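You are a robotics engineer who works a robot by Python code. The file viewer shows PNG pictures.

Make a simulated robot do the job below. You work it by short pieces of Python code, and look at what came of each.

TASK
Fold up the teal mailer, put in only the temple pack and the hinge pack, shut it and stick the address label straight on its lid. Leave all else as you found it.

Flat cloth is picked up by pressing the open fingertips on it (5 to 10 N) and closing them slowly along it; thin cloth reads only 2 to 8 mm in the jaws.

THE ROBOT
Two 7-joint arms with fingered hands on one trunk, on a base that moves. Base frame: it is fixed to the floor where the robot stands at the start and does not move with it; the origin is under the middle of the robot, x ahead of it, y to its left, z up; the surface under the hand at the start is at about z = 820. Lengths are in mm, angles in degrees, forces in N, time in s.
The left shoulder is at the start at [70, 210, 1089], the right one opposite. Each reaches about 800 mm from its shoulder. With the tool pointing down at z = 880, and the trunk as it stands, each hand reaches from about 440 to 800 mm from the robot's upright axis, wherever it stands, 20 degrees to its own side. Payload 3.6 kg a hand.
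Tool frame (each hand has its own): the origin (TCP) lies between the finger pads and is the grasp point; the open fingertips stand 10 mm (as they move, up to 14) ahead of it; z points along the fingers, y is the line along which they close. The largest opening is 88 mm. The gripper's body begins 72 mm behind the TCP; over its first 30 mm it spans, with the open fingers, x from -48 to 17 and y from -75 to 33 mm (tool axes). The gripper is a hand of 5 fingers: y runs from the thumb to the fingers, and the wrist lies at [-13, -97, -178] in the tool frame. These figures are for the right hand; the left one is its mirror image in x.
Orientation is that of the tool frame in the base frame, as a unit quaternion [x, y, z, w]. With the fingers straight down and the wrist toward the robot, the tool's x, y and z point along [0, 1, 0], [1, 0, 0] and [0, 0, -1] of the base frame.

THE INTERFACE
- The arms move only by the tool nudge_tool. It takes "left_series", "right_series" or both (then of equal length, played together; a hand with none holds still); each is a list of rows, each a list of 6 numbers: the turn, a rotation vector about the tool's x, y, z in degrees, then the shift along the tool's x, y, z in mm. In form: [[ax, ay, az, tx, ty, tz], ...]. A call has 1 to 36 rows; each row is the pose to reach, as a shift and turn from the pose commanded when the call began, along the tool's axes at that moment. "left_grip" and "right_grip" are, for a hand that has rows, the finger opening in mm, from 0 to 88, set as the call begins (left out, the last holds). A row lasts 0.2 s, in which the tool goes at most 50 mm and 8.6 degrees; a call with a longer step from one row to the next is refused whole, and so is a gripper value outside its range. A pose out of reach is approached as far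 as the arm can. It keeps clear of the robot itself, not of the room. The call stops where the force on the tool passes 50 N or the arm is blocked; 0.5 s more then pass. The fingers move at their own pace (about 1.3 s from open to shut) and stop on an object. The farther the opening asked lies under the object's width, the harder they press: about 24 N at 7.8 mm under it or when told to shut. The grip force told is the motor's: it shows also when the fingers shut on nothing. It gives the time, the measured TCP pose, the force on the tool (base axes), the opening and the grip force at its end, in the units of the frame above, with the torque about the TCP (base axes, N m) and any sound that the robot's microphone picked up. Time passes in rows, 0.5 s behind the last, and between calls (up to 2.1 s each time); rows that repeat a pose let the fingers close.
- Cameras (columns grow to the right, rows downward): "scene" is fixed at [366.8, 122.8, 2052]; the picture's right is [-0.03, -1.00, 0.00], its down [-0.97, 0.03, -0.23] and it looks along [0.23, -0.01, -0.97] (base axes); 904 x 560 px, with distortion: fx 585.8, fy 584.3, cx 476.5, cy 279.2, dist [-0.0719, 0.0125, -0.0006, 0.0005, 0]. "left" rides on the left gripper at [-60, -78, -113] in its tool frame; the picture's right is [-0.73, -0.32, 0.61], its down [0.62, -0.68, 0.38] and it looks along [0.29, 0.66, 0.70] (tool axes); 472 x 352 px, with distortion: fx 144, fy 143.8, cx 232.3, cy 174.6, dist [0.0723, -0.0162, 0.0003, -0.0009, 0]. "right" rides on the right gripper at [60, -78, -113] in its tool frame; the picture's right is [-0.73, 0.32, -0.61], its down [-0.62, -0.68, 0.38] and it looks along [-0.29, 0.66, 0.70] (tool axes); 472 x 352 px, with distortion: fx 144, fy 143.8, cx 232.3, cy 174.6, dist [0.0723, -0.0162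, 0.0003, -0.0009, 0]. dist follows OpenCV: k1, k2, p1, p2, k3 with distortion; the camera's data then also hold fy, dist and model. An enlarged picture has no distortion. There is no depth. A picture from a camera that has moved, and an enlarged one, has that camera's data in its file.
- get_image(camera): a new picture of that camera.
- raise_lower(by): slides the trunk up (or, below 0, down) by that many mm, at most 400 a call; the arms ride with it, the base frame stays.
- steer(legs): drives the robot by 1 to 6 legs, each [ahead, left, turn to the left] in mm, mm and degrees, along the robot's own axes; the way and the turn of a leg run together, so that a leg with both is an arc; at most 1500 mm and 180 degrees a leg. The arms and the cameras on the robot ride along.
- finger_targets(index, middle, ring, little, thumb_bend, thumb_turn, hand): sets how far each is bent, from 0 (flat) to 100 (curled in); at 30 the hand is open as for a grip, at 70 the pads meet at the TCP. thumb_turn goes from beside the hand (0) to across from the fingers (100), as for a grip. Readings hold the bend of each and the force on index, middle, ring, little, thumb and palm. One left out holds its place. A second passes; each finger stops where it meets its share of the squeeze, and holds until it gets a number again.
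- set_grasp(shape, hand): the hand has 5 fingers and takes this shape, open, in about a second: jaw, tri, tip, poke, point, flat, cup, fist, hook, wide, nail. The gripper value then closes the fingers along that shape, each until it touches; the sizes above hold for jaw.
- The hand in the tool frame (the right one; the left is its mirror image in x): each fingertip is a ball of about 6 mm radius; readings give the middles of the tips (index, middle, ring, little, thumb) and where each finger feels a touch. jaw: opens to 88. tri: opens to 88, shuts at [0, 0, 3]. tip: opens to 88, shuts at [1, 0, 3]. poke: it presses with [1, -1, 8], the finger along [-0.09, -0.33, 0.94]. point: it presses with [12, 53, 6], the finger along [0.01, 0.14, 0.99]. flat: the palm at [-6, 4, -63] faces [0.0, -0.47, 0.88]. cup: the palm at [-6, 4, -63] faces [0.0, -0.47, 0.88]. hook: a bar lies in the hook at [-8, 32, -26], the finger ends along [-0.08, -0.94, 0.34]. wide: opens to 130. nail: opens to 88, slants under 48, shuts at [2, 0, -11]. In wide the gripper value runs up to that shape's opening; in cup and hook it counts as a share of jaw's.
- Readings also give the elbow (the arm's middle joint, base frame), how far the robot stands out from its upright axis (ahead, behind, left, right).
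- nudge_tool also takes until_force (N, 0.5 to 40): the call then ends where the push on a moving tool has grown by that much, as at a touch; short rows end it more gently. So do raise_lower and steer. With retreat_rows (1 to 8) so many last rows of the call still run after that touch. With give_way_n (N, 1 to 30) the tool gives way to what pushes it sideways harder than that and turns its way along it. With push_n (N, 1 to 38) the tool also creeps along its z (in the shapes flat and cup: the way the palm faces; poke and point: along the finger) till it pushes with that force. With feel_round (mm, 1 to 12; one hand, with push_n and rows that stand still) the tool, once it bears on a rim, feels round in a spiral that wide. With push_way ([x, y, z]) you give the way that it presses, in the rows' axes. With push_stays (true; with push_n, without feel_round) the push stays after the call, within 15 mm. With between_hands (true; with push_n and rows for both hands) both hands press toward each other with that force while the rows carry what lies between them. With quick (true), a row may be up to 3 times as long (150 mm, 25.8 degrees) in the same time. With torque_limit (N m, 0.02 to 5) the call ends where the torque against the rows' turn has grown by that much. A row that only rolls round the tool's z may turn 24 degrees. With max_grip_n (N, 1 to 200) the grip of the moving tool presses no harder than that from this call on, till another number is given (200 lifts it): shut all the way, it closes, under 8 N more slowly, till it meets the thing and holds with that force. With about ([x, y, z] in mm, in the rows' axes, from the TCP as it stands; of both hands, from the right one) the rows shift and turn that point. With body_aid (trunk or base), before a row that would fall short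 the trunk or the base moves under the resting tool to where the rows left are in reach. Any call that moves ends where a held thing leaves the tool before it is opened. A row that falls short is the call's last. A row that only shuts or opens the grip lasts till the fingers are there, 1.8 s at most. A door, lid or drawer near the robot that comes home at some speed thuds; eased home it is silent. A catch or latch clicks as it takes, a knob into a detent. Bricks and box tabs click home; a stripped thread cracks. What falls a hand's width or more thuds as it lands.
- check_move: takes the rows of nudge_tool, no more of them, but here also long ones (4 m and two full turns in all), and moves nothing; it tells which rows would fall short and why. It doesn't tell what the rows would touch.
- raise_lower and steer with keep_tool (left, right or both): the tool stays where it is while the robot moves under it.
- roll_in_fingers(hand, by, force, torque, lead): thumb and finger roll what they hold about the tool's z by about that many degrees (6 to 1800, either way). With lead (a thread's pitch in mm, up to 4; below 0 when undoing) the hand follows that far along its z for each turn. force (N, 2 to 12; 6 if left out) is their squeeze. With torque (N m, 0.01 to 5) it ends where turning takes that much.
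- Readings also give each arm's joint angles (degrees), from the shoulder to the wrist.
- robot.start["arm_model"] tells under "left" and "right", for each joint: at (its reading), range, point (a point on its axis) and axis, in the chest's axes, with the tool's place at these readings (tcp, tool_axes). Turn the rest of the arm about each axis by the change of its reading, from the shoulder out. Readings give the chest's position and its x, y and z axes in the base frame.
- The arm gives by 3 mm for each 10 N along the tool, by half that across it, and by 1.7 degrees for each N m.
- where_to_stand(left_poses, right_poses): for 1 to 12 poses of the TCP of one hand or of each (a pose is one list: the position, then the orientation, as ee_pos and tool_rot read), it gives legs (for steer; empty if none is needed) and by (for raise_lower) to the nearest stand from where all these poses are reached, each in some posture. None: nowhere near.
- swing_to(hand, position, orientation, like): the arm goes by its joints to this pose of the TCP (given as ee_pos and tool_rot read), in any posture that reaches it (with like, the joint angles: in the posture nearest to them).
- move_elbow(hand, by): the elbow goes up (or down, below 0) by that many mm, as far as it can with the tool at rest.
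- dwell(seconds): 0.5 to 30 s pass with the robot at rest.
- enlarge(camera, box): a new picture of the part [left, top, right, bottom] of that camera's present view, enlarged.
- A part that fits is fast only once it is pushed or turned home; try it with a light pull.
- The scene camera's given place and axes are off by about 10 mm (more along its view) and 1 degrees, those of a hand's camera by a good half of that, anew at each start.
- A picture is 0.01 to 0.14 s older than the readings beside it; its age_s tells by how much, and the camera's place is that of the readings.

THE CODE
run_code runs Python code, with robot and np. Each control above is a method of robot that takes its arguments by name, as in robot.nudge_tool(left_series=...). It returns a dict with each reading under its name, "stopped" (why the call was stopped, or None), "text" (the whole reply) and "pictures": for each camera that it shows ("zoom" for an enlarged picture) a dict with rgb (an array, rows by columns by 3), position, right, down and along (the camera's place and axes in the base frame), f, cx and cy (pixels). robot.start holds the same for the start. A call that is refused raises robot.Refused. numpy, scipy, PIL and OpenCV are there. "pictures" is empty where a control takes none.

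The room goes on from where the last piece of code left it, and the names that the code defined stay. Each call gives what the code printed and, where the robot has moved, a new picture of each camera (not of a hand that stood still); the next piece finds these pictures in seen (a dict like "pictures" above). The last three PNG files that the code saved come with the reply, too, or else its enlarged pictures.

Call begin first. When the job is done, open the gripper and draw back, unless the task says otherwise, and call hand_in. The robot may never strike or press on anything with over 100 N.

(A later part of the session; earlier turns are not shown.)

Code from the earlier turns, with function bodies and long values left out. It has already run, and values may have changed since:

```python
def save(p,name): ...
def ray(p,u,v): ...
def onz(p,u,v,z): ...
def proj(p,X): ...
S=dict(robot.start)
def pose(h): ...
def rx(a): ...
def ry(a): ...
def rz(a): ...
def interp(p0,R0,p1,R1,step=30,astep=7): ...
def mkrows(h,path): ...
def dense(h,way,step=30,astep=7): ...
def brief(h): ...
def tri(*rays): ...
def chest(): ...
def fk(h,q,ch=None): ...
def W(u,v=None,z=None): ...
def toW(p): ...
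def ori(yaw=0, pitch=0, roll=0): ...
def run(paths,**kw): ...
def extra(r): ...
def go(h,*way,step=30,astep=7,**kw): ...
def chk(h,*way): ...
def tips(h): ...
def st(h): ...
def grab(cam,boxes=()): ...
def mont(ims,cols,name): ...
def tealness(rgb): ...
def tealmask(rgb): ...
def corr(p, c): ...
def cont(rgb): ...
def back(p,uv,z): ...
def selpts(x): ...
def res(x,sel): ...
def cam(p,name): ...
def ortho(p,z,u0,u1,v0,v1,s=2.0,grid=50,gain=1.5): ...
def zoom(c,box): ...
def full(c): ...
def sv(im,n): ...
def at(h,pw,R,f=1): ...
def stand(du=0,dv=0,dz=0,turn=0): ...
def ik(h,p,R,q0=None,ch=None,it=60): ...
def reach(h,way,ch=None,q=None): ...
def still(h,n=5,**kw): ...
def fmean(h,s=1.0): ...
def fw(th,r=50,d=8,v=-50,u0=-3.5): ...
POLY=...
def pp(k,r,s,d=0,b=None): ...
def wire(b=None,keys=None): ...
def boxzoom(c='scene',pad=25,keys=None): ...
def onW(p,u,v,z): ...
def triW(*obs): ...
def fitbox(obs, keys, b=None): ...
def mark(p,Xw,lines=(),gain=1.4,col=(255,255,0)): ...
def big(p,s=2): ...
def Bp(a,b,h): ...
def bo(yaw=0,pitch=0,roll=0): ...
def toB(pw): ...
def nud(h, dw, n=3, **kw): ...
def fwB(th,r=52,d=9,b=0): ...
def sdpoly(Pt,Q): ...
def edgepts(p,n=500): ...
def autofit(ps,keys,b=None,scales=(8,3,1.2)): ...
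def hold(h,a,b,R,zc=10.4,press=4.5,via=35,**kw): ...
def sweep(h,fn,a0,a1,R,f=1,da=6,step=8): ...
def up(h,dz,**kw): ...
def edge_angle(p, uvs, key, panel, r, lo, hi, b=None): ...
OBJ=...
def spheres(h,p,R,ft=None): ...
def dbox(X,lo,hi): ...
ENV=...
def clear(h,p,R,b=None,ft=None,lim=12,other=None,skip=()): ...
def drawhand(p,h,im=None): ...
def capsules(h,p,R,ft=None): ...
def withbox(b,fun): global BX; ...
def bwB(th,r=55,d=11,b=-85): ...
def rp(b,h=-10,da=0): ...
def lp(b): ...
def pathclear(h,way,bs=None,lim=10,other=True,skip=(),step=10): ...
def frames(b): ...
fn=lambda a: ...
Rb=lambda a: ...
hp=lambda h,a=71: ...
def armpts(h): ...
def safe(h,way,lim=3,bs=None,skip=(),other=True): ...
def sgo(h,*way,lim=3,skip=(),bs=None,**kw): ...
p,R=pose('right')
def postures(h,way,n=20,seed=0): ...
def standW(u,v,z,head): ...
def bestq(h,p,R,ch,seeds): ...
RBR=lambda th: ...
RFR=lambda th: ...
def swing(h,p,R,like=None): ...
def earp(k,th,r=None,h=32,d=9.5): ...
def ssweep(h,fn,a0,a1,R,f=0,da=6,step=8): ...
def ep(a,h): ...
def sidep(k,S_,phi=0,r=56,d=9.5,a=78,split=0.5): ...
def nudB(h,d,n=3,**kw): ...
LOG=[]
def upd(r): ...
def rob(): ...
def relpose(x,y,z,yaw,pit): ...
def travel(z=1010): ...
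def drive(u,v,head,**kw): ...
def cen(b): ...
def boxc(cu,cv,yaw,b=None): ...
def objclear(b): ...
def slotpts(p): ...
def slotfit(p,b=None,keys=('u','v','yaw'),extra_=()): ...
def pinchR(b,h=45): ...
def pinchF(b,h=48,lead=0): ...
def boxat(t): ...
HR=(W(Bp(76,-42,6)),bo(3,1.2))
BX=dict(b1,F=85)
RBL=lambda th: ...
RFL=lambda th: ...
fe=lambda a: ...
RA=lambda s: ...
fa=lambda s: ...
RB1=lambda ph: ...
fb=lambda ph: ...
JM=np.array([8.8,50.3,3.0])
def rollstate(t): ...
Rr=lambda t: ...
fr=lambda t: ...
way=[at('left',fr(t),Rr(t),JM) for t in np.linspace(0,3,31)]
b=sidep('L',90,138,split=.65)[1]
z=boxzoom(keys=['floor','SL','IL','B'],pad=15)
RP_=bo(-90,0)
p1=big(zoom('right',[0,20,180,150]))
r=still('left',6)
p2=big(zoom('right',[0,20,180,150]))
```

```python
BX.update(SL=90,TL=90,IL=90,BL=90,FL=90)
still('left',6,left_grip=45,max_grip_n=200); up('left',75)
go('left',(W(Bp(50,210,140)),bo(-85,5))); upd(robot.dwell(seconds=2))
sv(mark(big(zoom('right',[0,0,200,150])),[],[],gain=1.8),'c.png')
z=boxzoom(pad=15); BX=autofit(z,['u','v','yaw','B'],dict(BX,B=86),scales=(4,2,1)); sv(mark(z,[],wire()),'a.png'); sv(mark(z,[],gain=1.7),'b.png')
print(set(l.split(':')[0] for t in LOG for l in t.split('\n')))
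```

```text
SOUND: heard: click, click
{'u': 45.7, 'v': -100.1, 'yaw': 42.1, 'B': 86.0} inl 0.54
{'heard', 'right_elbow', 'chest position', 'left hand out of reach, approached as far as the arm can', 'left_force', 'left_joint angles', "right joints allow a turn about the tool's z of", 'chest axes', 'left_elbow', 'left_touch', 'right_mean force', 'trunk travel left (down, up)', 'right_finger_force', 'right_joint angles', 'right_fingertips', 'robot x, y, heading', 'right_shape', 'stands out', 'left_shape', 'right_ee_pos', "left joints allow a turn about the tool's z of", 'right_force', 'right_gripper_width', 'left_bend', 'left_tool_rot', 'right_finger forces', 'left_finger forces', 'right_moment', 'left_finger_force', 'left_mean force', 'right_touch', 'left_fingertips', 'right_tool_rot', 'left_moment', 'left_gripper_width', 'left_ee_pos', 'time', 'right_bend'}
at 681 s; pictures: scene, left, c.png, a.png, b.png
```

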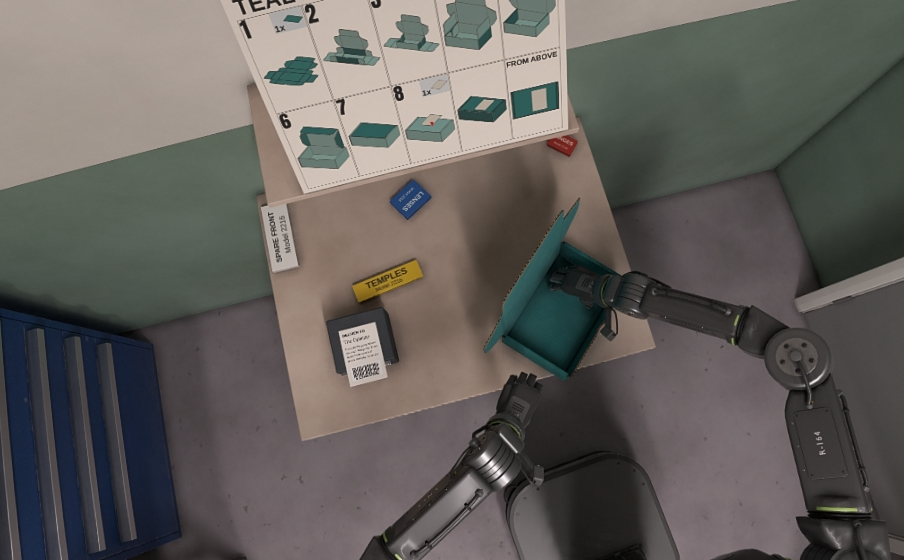

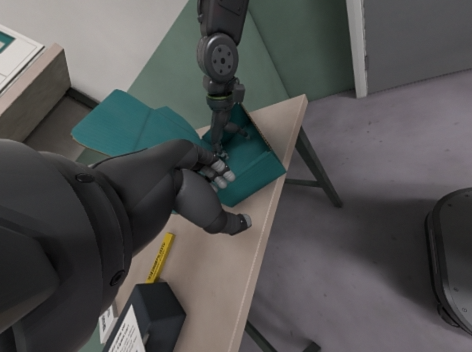

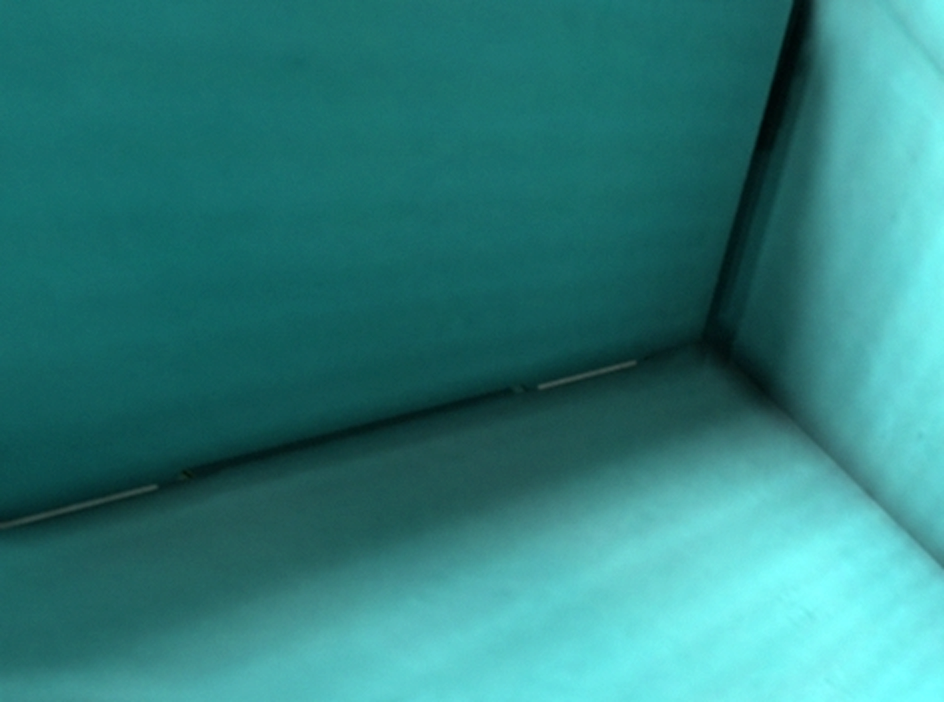

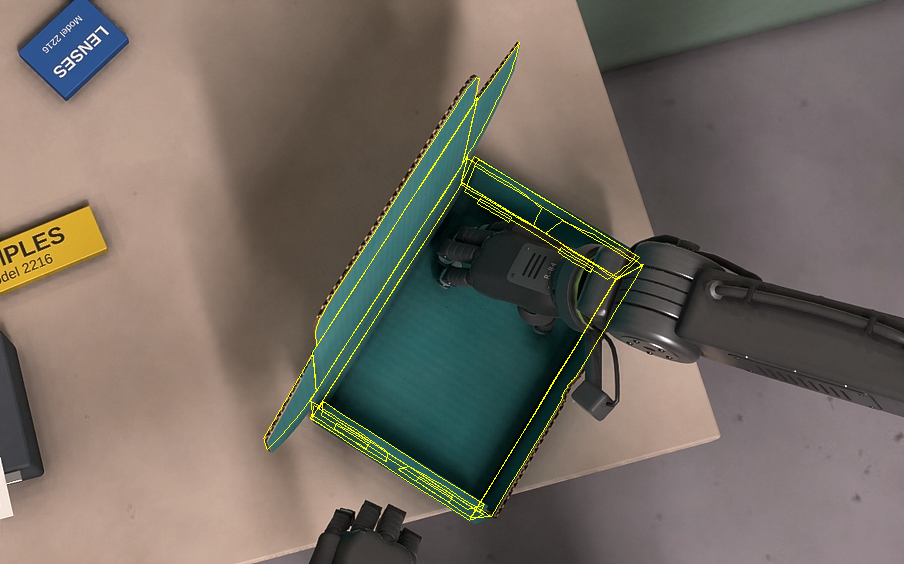

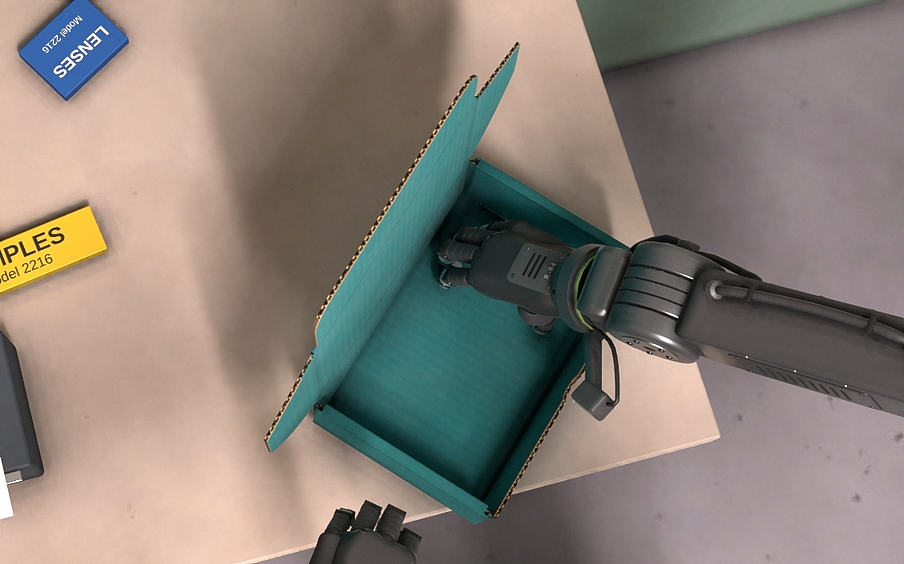

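```python
def look(c,Xw,half=25):
    p=full(c);u,v=proj(p,W(Xw))[0];H,Wd=p['rgb'].shape[:2];a=Wd/H
    u=np.clip(u,half*a,Wd-half*a);v=np.clip(v,half,H-half)
    return zoom(c,[u-half*a,v-half,u+half*a,v+half])
pa=big(look('right',Bp(115,111,0),30))
up('right',25); sgo('right',(W(Bp(70,-42,125)),HR[1]),(W(Bp(-60,-150,150)),bo(10,8)),lim=0)
Rv=bo(-3,1.2)
way=[(W(Bp(20,90,140)),bo(-40,5)),(W(Bp(76,42,120)),Rv),(W(Bp(76,42,20)),Rv)]
print(pathclear('left',way),chk('left',*way))
sv(mark(pa,[],gain=1.8),'a.png')
print([ (i,[l for l in t.split('\n') if 'heard' in l or l.startswith('time')]) for i,t in enumerate(LOG) if 'heard' in t])
```

```text
right off by 6.1 mm 0.3 deg; right joints allow a turn about the tool's z of: [0.0, 0.0]
{'floor': (8, 'tht', '33/33')} every row is in reach
[(66, ['time: 675.3', 'heard: click, click'])]
at 685 s; pictures: scene, right, a.png
```

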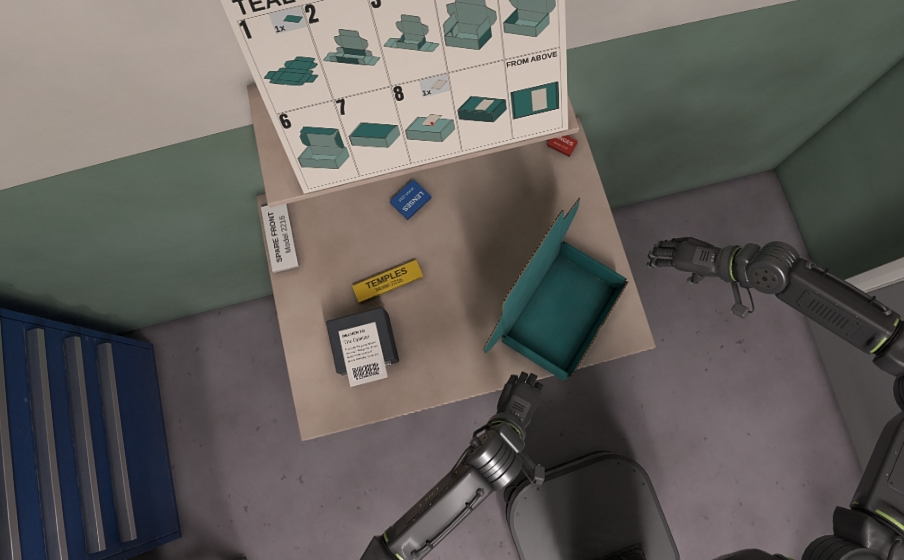

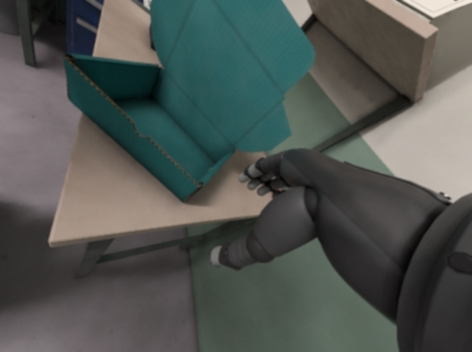

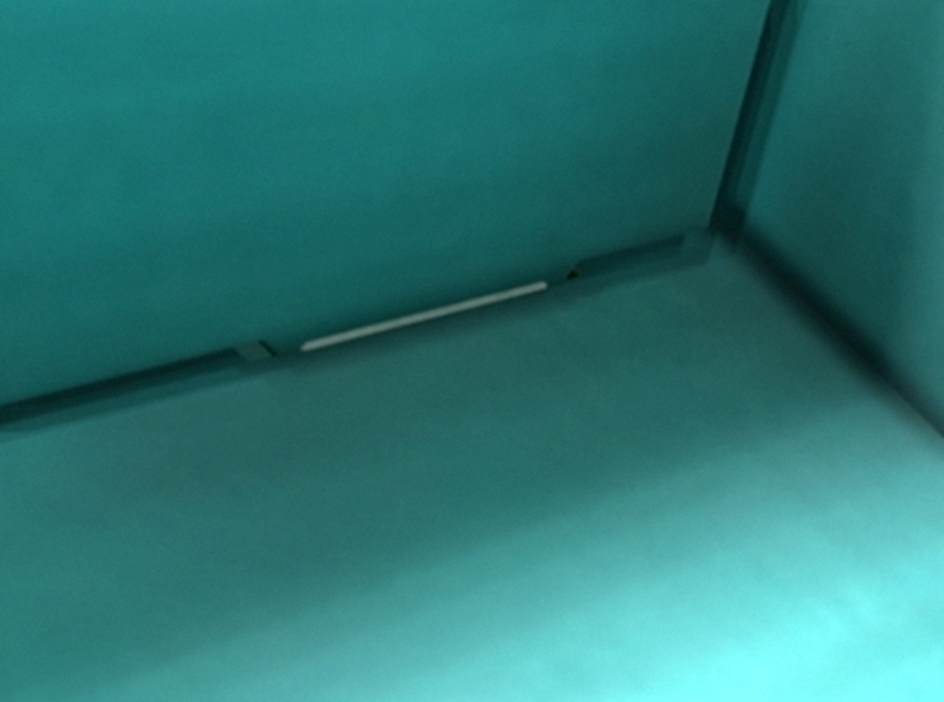

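```python
sgo('left',*way[:2],(W(Bp(76,42,14)),Rv),left_grip=60,lim=2); st('left')
pb_=big(look('left',Bp(115,-111,0),30)); pc_=big(look('left',Bp(45,-111,0),30))
mont([mark(pa,[],gain=1.8)[150:550,::-1],mark(pb_,[],gain=1.8)[150:550],mark(pc_,[],gain=1.8)],1,'a.png')
```

```text
left: W [ 73.4 -15.9 838.9] F [-0.6  0.   0.5] ff [0.0, 0.1, 0.0, 0.0, 0.1, 0.0] w 57.0 q [  85   -2 -122   69   58  -75  122]
at 690 s; pictures: scene, left
```

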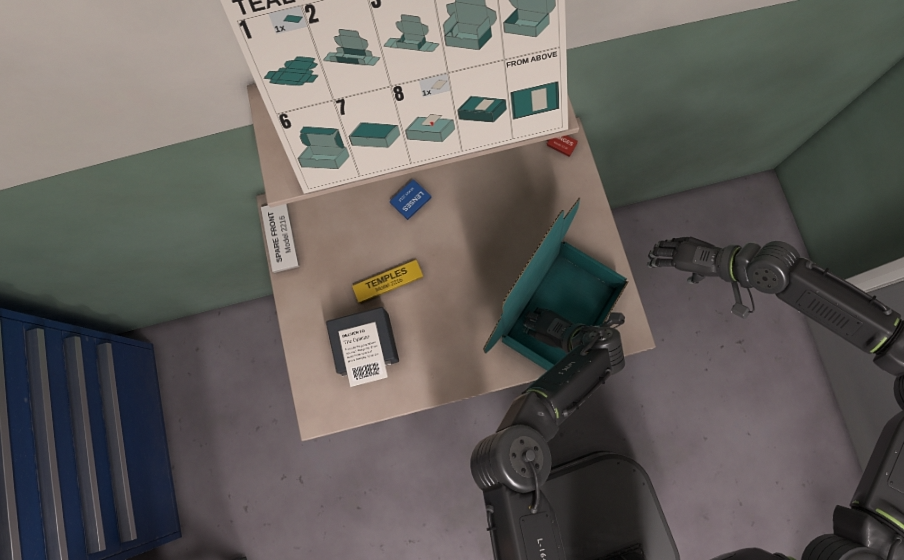

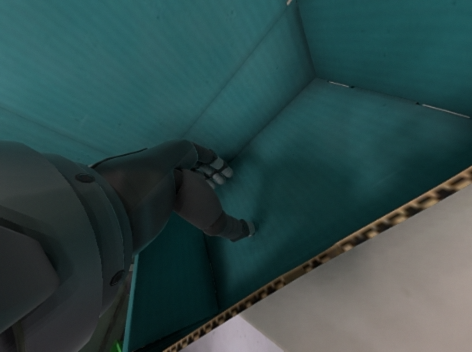

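View /workdir/runs/start0/a.png

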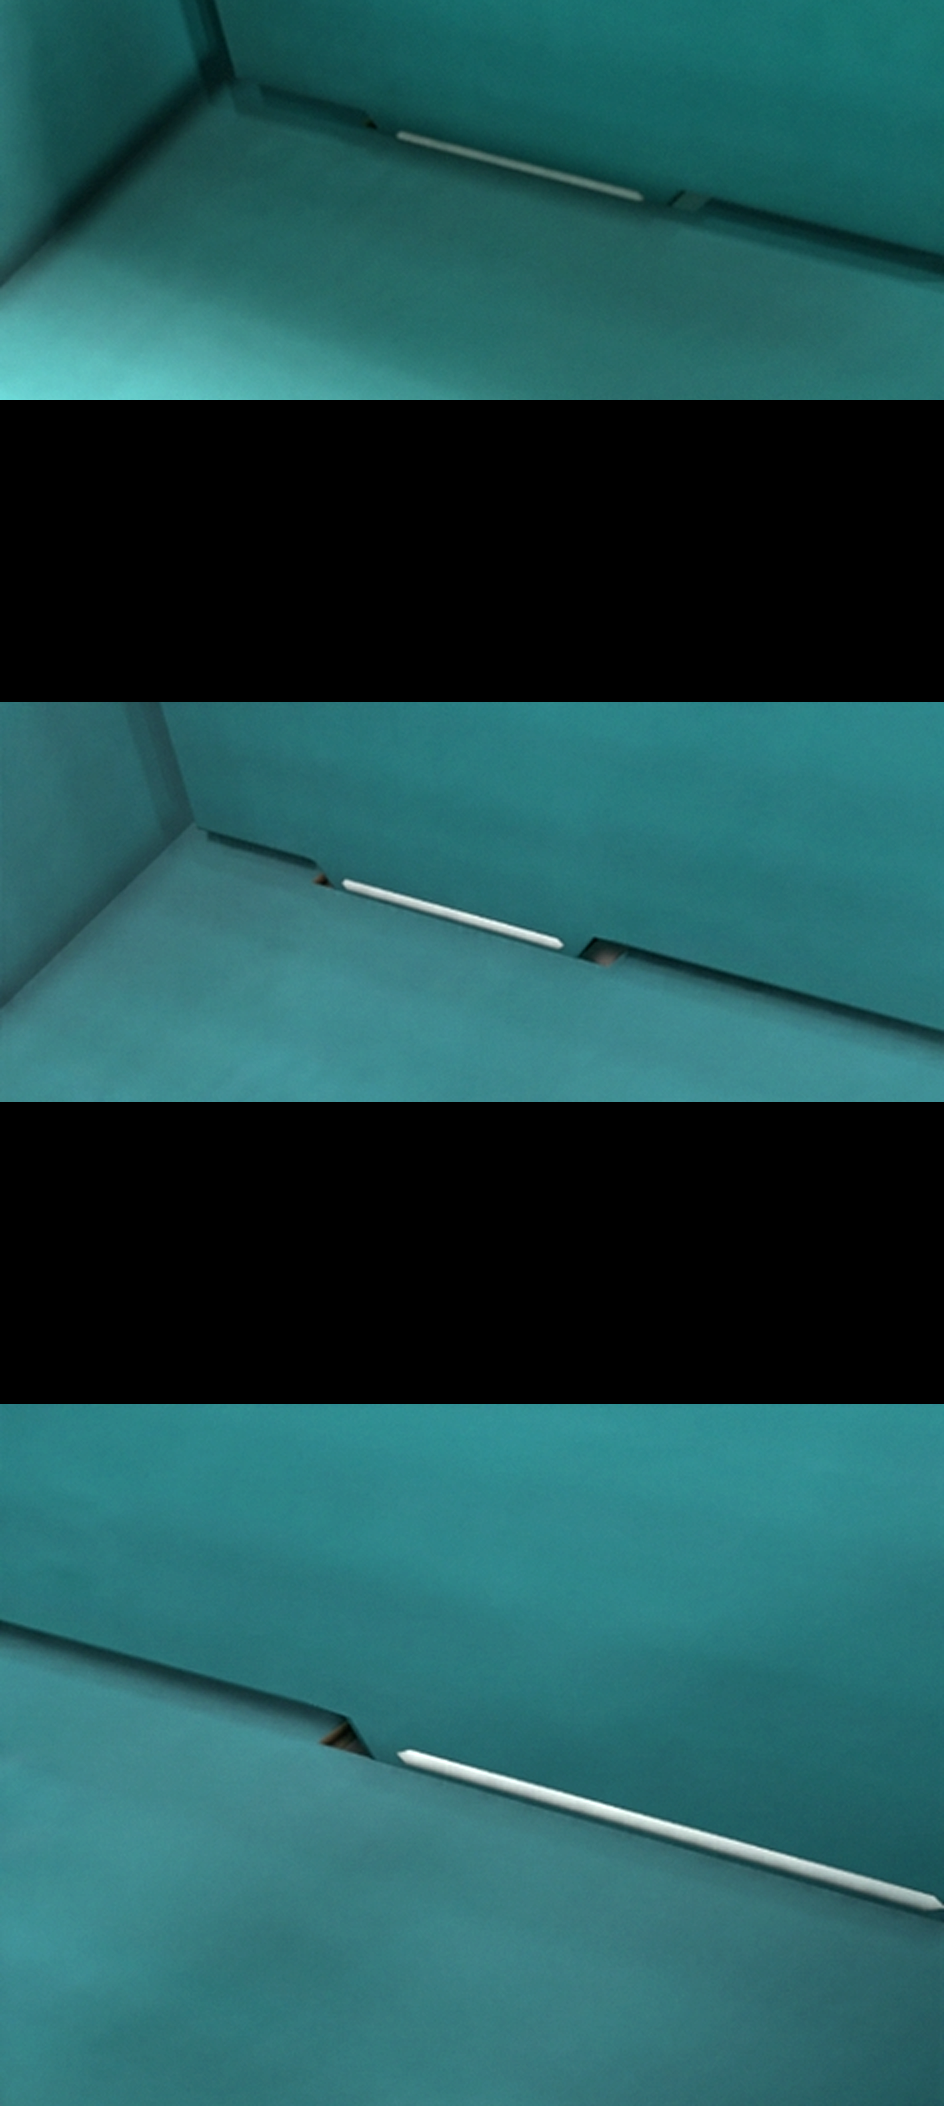

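```python
go('left',(W(Bp(76,42,6)),Rv),step=2); st('left')
Rq=bo(0,1.2)
way=[(W(Bp(20,-150,140)),Rq),(W(Bp(72,-117,120)),Rq),(W(Bp(72,-117,92)),Rq)]
print(pathclear('right',way),chk('right',*way))
sgo('right',*way,right_grip=50)
r=go('right',(W(Bp(72,-117,78)),Rq),step=1,until_force=3); st('right'); print(toB(tips('right')),S.get('right_touch'))
r=still('right',8,push_n=8); st('right')
pb_=big(look('left',Bp(115,-111,0),30)); pc_=big(look('left',Bp(45,-111,0),30))
mont([mark(pb_,[],gain=1.8)[150:550],mark(pc_,[],gain=1.8)[150:550]],1,'a.png')
```

```text
left off by 5.2 mm 0.8 deg; left joints allow a turn about the tool's z of: [80.0, -40.0]
left: W [ 74.7 -16.2 832.8] F [ 2.   1.8 13.6] ff [0.0, 0.5, 0.0, 0.0, 13.4, 0.1] w 59.5 q [  82   -1 -119   68   56  -75  120]
{'TR': (4, 'tht', '19/19'), 'SR': (6, 'tht', '19/19'), 'IR': (7, 'tht', '19/19')} every row is in reach
STOPPED: stopped in row 9 (right hand): the force on the tool changed by as much as was asked; the commanded pose now lies on the row's line, as far along as the tool got
right: W [ 177.8 -138.5  906.6] F [0.8 0.6 2.9] ff [0.1, 0.0, 0.0, 0.0, 2.8, 0.1] w 51.9 q [  88   28 -112   63  104  -31   -8]
[[ 103.  -111.5   81.3]
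 [ 103.4 -125.5   82.9]
 [ 103.2 -139.6   85.5]
 [ 105.8 -152.2   95.8]
 [  40.4 -116.4   80.4]] [None, None, None, None, [2.8, -36.3, 10.2]]
right: W [ 178.3 -138.2  907.4] F [0.3 0.2 8. ] ff [0.9, 0.0, 0.0, 0.0, 7.2, 0.1] w 50.3 q [  88   28 -112   62  104  -31   -8]
at 699 s; pictures: scene, right, left, a.png
```

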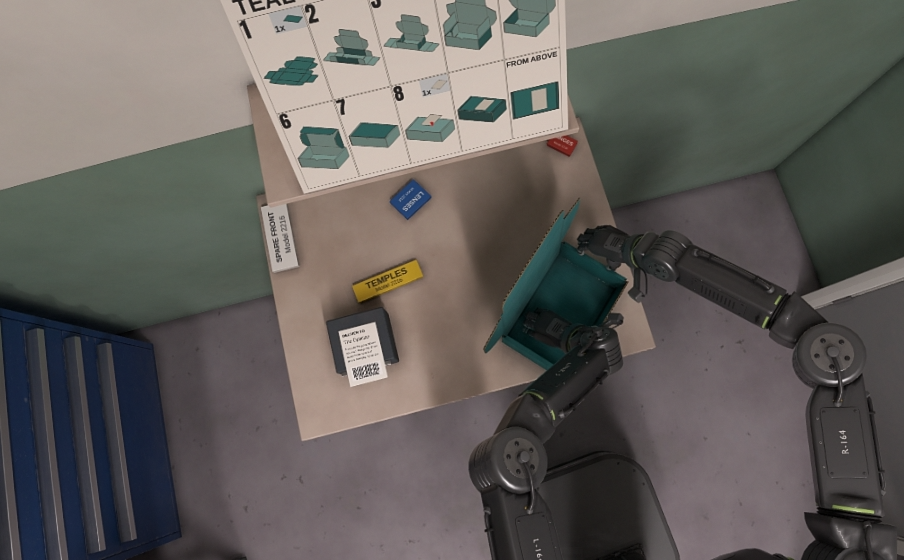

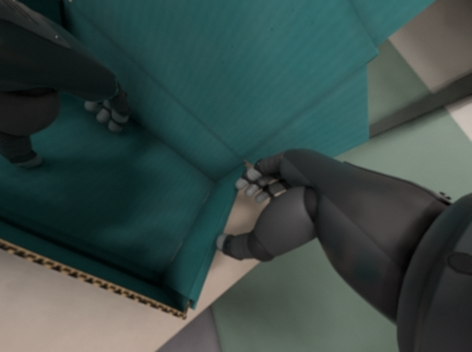

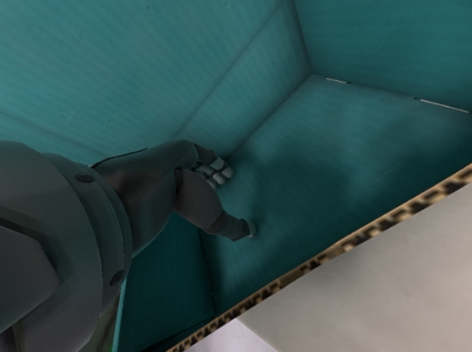

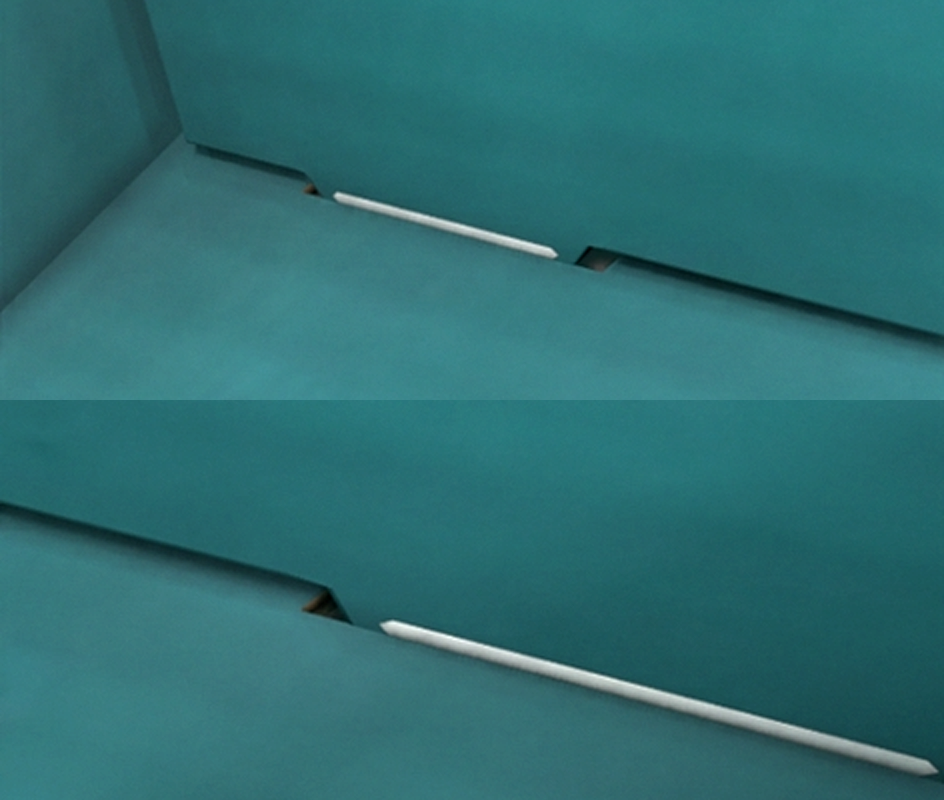

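```python
ims=[]
for F in(13,18):
    r=still('right',8,push_n=F); st('right'); print(S.get('right_touch'),toB(tips('right'))[[0,4]].round(1).tolist())
    ims.append(mark(big(look('left',Bp(45,-111,0),30)),[],gain=1.8)[150:550])
up('right',12); upd(robot.dwell(seconds=1))
ims.append(mark(big(look('left',Bp(45,-111,0),30)),[],gain=1.8)[150:550])
mont(ims,1,'a.png')
```

```text
SOUND: heard: click, click
right: W [ 178.3 -137.7  906.9] F [-1.4 -1.6 12. ] ff [1.7, 0.1, 0.0, 0.0, 10.8, 0.1] w 50.4 q [  88   28 -112   62  105  -31   -8]
[[7.2, 33.4, 9.9], None, None, None, [3.0, -35.8, 8.4]] [[104.1, -111.3, 82.2], [41.5, -117.1, 82.5]]
right: W [ 178.1 -137.7  906.9] F [-0.5 -1.6 16.5] ff [2.0, 0.0, 0.0, 0.1, 14.9, 0.0] w 50.1 q [  88   27 -111   61  105  -32   -8]
[[6.6, 32.9, 11.0], None, None, None, [3.7, -36.4, 8.7]] [[104.0, -111.1, 82.2], [40.6, -116.1, 81.5]]
right off by 9.9 mm 0.6 deg; right joints allow a turn about the tool's z of: [0.0, -40.0]
at 705 s; pictures: scene, right, left, a.png
```

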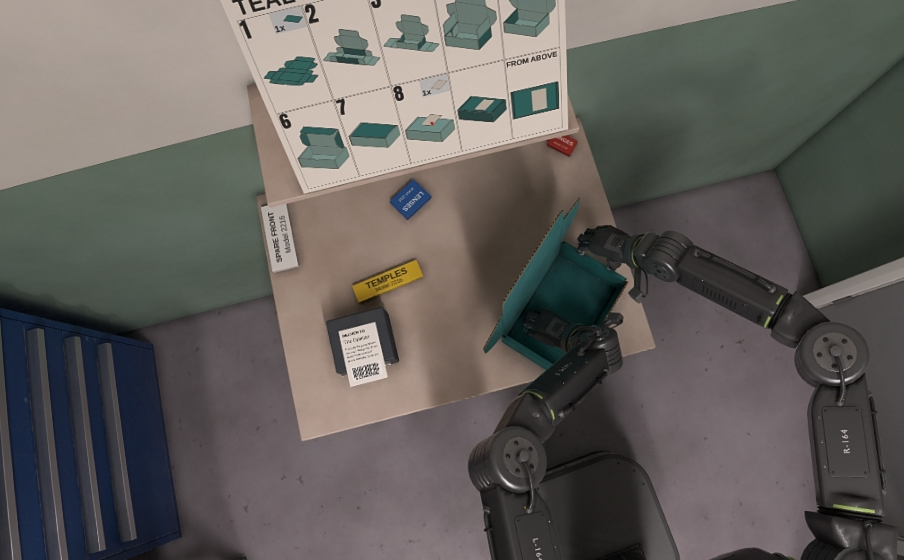

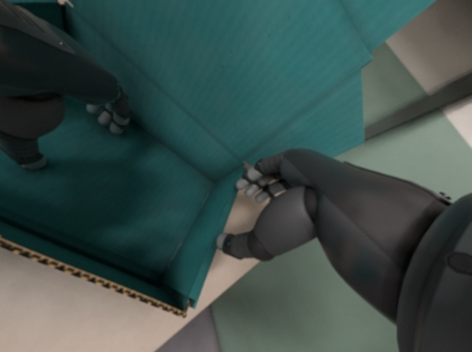

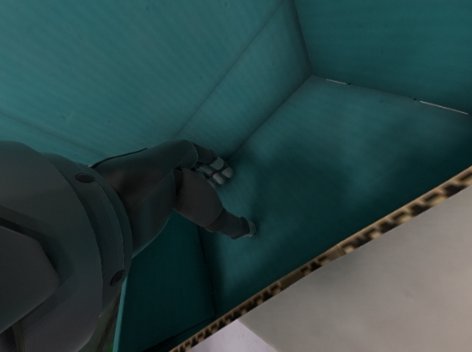

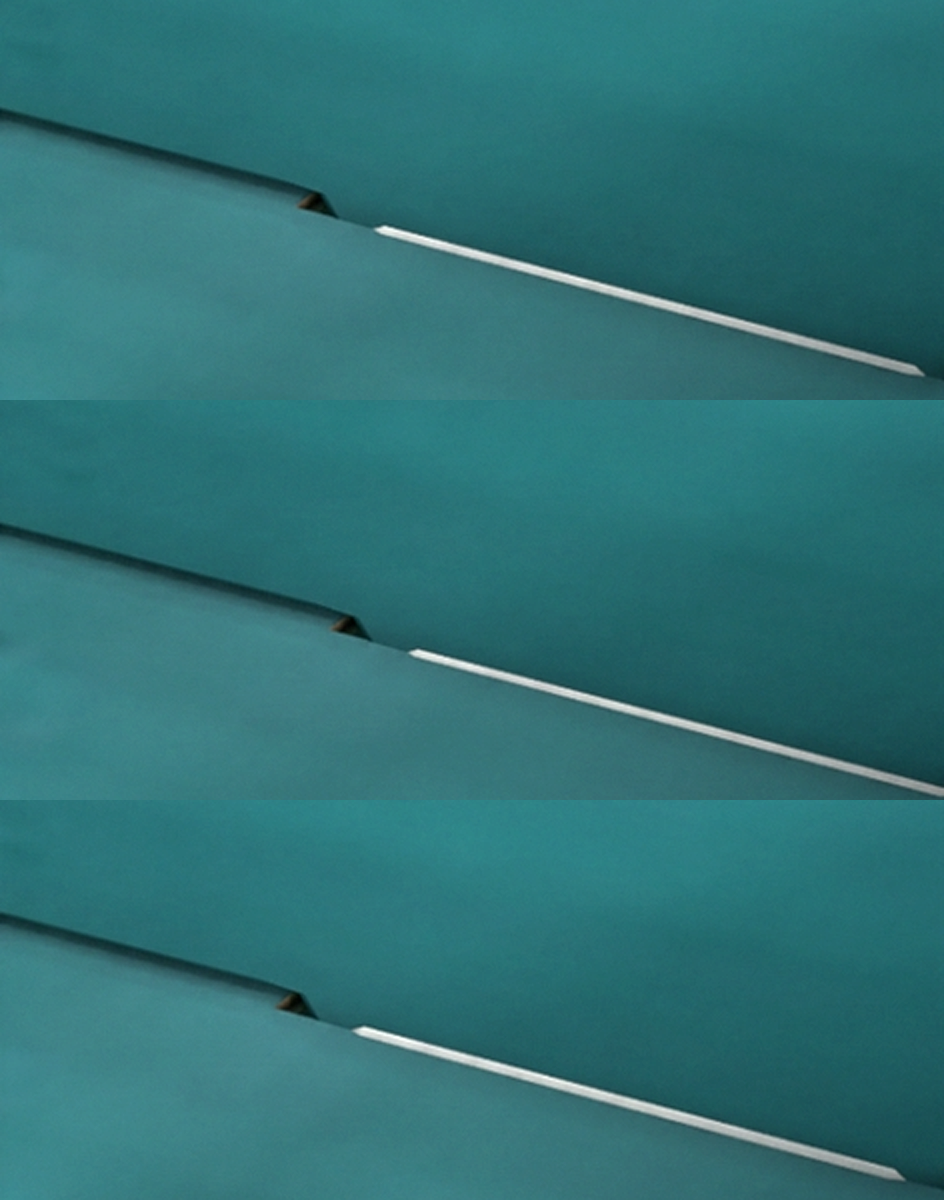

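```python
def goto(h,p,R,**kw):
    for i in range(3):
        r=go(h,(p,R),**kw)
        if np.linalg.norm(pose(h)[0]-p)<1.5: break
    return r
up('right',40); sgo('right',(W(Bp(-40,-170,150)),bo(10,8)))
upd(robot.dwell(seconds=1))
im1=mark(big(look('left',Bp(45,-111,0),30)),[],gain=1.8)[150:550]; im2=mark(big(look('left',Bp(115,-111,0),30)),[],gain=1.8)[150:550]
up('left',30); up('left',90)
Rq=bo(-4,1.2)
way=[(W(Bp(80,115,125)),Rq),(W(Bp(80,115,92)),Rq)]
sgo('left',*way,left_grip=50)
r=go('left',(W(Bp(80,115,78)),Rq),step=1,until_force=3); st('left'); print(toB(tips('left')).round(1).tolist(),S.get('left_touch'))
r=still('left',8,push_n=13); st('left')
up('left',20); up('left',40)
mont([im1,im2],1,'a.png')
```

```text
STOPPED: stopped in row 8 (left hand): the force on the tool changed by as much as was asked; the commanded pose now lies on the row's line, as far along as the tool got
left: W [ 28.1  38.1 906.9] F [ 0.7  0.3 -0.1] ff [0.0, 0.0, 0.1, 0.0, 0.0, 0.0] w 49.9 q [ 103    9 -128   97   64  -75  130]
[[110.1, 107.1, 82.4], [109.5, 121.5, 82.4], [113.2, 135.6, 85.4], [114.7, 147.2, 95.7], [48.3, 115.8, 81.6]] [None, None, None, None, [-3.4, -41.6, 8.7]]
left: W [ 26.6  35.4 906.8] F [ 1.6 -0.1 13.8] ff [0.0, 0.1, 0.0, 0.0, 14.1, 0.0] w 50.5 q [ 102   10 -128   97   64  -74  130]
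left off by 6.7 mm 0.5 deg; left joints allow a turn about the tool's z of: [80.0, -60.0]
at 721 s; pictures: scene, right, left, a.png
```

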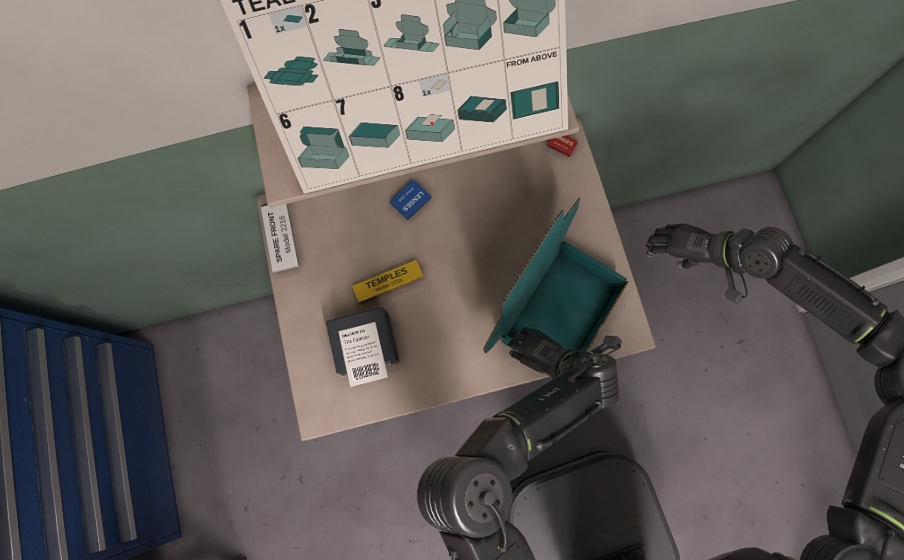

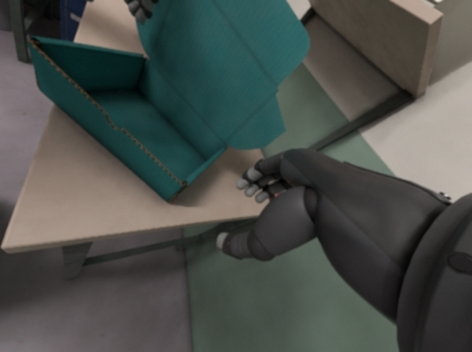

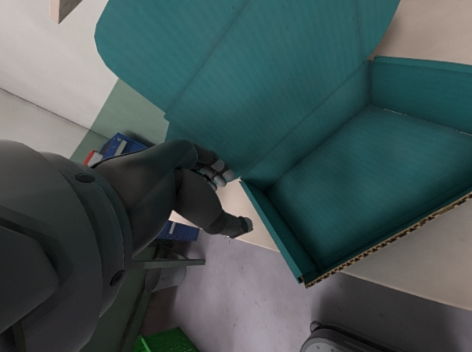

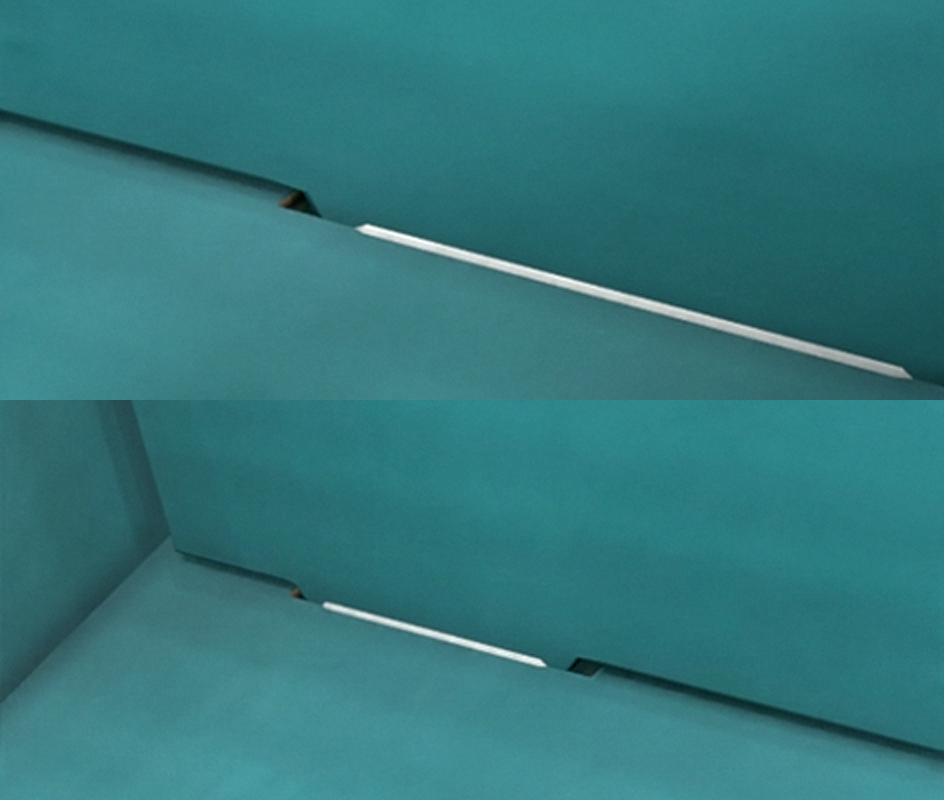

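```python
import inspect
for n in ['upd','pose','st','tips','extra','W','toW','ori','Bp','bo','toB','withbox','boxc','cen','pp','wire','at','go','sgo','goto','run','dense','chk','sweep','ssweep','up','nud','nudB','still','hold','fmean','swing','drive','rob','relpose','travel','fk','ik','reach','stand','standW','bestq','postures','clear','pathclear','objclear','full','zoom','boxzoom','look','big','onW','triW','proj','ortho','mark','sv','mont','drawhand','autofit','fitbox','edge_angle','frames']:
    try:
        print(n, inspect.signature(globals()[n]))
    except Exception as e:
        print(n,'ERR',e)
print(BX)
print(OBJ)
p=full('scene'); sv(big(p),'a.png')
```

```text
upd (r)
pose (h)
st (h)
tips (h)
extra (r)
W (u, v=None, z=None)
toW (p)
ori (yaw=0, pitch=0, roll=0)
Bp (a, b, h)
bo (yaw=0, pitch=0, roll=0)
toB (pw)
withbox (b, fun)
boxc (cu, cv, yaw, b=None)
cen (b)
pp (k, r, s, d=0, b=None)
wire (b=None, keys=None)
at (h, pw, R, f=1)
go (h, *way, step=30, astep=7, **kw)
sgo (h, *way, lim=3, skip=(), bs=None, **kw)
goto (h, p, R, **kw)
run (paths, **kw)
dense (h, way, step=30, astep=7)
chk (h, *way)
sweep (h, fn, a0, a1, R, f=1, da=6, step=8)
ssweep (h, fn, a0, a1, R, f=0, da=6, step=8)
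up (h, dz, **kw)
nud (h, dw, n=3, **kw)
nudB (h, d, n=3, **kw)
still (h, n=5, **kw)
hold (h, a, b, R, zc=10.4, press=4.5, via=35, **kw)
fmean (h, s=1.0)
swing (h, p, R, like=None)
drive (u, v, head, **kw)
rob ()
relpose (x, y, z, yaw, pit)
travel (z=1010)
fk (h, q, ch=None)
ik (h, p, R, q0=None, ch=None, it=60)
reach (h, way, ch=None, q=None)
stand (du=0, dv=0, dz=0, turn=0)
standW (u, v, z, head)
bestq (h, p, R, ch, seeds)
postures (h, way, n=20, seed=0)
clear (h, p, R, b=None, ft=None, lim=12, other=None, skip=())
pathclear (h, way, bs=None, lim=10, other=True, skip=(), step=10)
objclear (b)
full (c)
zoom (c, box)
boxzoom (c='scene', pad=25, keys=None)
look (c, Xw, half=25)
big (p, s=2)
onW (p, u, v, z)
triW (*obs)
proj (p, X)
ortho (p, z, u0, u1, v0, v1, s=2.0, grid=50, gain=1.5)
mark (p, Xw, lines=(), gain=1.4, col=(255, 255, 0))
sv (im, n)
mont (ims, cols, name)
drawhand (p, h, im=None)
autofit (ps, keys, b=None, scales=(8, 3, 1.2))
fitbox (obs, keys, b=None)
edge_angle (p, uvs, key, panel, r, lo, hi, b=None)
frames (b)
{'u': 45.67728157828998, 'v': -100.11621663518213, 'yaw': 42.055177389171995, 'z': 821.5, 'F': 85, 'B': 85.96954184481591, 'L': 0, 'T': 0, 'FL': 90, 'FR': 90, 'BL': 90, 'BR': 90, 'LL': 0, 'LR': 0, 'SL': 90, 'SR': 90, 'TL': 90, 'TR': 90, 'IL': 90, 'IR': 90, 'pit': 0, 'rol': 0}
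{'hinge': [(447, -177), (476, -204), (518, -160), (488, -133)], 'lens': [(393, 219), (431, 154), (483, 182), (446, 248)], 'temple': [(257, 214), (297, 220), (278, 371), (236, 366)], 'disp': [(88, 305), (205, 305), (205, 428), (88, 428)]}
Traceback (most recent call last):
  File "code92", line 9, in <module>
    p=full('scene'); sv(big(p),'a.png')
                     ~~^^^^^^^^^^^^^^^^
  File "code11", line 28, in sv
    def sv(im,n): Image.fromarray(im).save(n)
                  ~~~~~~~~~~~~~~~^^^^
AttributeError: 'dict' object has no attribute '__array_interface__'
at 721 s; pictures: none, as the robot has not moved
```

```python
print(POLY); print(ENV)
p=full('scene'); sv(mark(big(p),[],wire()),'a.png')
```

```text
{'floor': [(0, -119), (150.5, -119), (150.5, 119), (0, 119)], 'F': [(0, -116.5), (72.3, -116.5), (72.3, -10), (65, -7), (62, 0), (65, 7), (72.3, 10), (72.3, 116.5), (0, 116.5)], 'B': [(0, -116.5), (74, -116.5), (74, 116.5), (0, 116.5)], 'L': [(0, -108.4), (145.4, -108.4), (145.4, 108.4), (0, 108.4)], 'T': [(0, -103.5), (46, -103.5), (62, -97), (68.6, -83), (68.6, 83), (62, 97), (46, 103.5), (0, 103.5)], 'FL': [(0, 2), (67, 2), (70, 5), (70, 54), (46, 67), (0, 69.5)], 'BL': [(0, 2), (67, 2), (70, 5), (70, 54), (46, 67), (0, 69.5)], 'LL': [(0, 2), (18, 8), (35, 22), (50, 40), (64, 63), (64, 117), (0, 139)], 'SL': [(0, -0.5), (74.6, -0.5), (74.6, 151), (0, 151)], 'TL': [(0, 3), (6.5, 3), (6.5, 147), (0, 147)], 'IL': [(0, 3), (71.5, 6), (71.5, 144.5), (0, 147)], 'FR': [(0, 2), (67, 2), (70, 5), (70, 54), (46, 67), (0, 69.5)], 'BR': [(0, 2), (67, 2), (70, 5), (70, 54), (46, 67), (0, 69.5)], 'LR': [(0, 2), (18, 8), (35, 22), (50, 40), (64, 63), (64, 117), (0, 139)], 'SR': [(0, -0.5), (74.6, -0.5), (74.6, 151), (0, 151)], 'TR': [(0, 3), (6.5, 3), (6.5, 147), (0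, 147)], 'IR': [(0, 3), (71.5, 6), (71.5, 144.5), (0, 147)]}
{'table': ((-20, -229, 800), (535, 520, 820)), 'disp': ((86, 303, 820), (207, 432, 895)), 'label': ((55, 320, 885), (180, 405, 912)), 'shelf': ((330, -215, 1195), (540, 520, 1500)), 'wall': ((540, -1000, 0), (600, 1000, 2000))}
at 721 s; pictures: a.png
```

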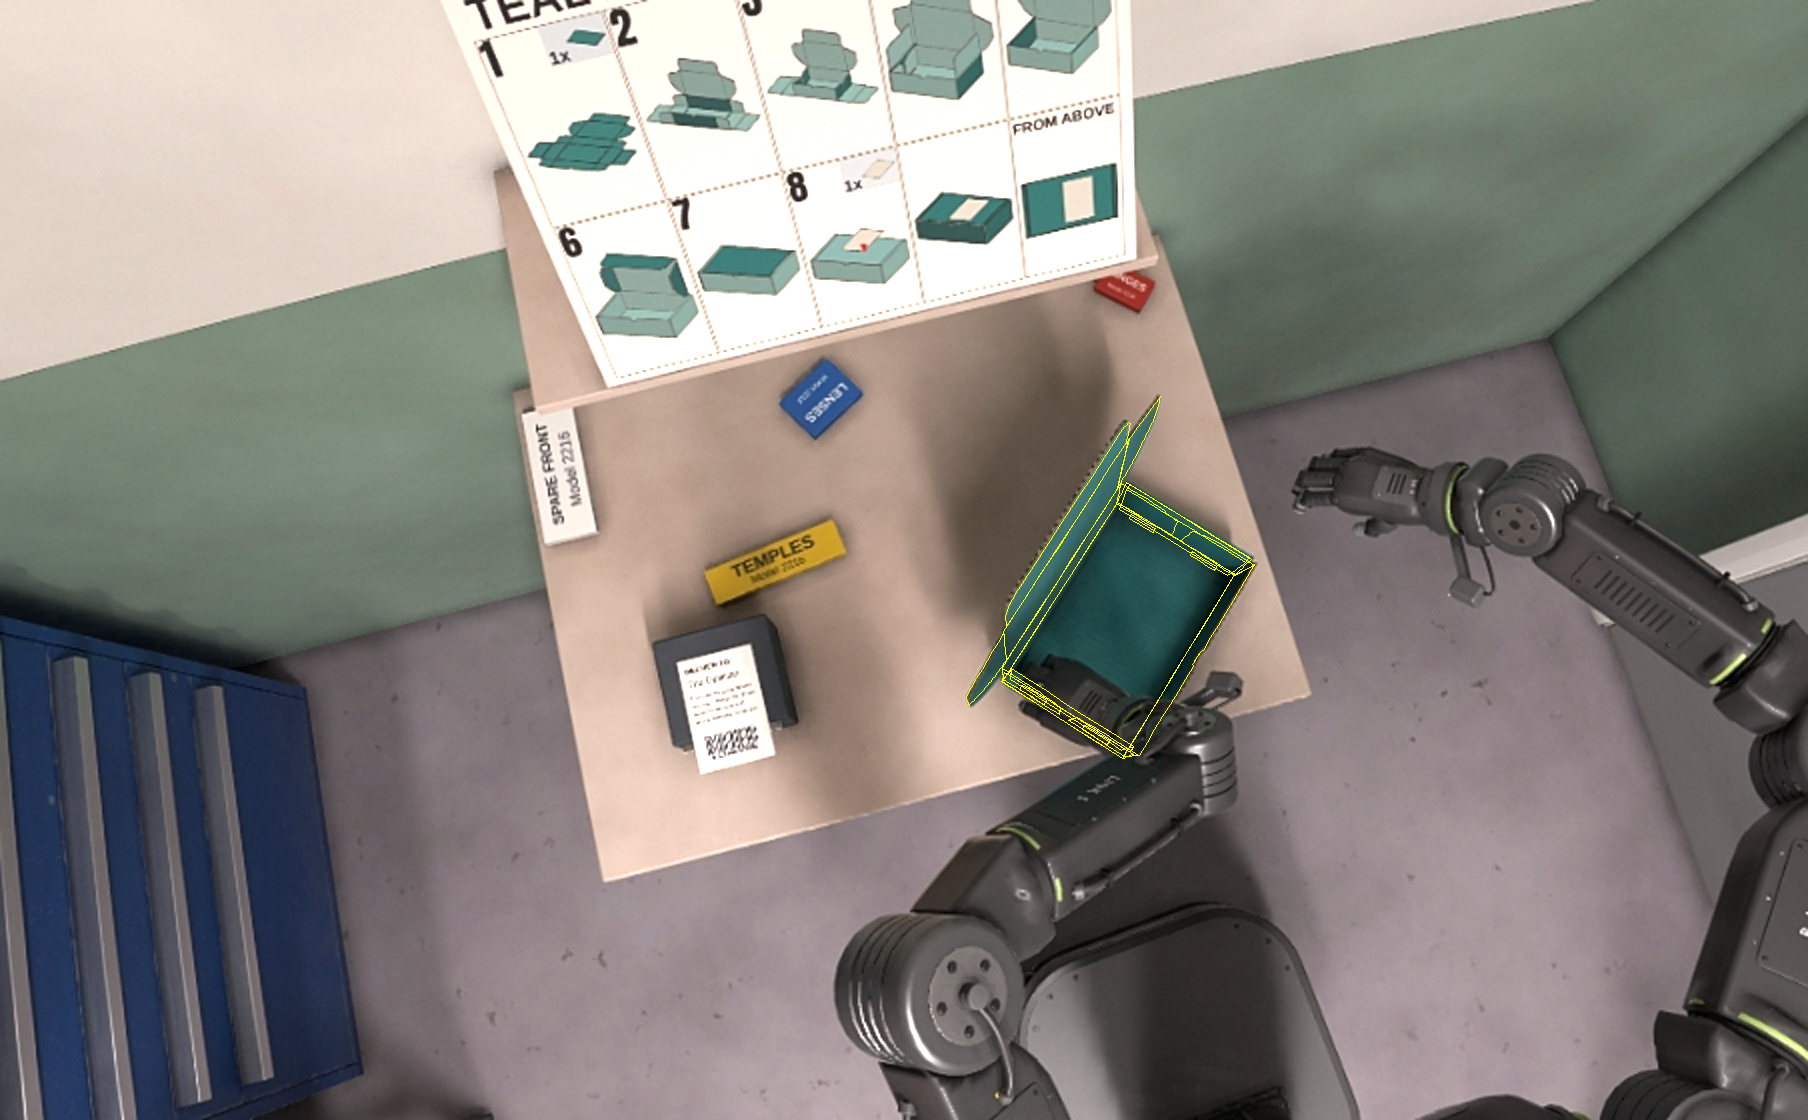

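```python
z1=zoom('scene',[450,70,575,140]); z2=zoom('scene',[290,100,415,175])
mont([z1['rgb'],z2['rgb']],2,'a.png'); print(z1['rgb'].shape)
st('left');st('right')
wl=[(W(-10,150,1000),ori(0)),(W(-30,260,1020),ori(-25,10))]
print(pathclear('left',wl),reach('left',wl))
wr=[(W(Bp(-3,-32,120)),bo(0)),(W(Bp(-3,-32,48)),bo(0))]
print(pathclear('right',wr,other=None),reach('right',wr))
bt=boxc(105,30,-8)
print(reach('right',[withbox(bt,lambda:(W(Bp(-3,-32,48)),bo(0)))]),objclear(bt))
```

```text
(564, 904, 3)
left: W [ 27.8  35.6 959.8] F [-0.8 -0.5 -0.2] ff [0.0, 0.0, 0.1, 0.0, 0.0, 0.0] w 49.2 q [ 109   12 -124  100   69  -78  127]
right: W [ 130.  -252.1  972.1] F [ 0.   0.  -0.8] ff [0.0, 0.0, 0.1, 0.0, 0.0, 0.1] w 49.9 q [  89   54 -101   81  115  -38  -35]
{'LL': (-4, 'f1', '8/25')} ok j6:16, ok j4:25
{} ok j6:35, ok j6:37
ok j6:6 {'hinge': 278, 'lens': 179, 'temple': 47, 'disp': 116}
at 721 s; pictures: a.png
```

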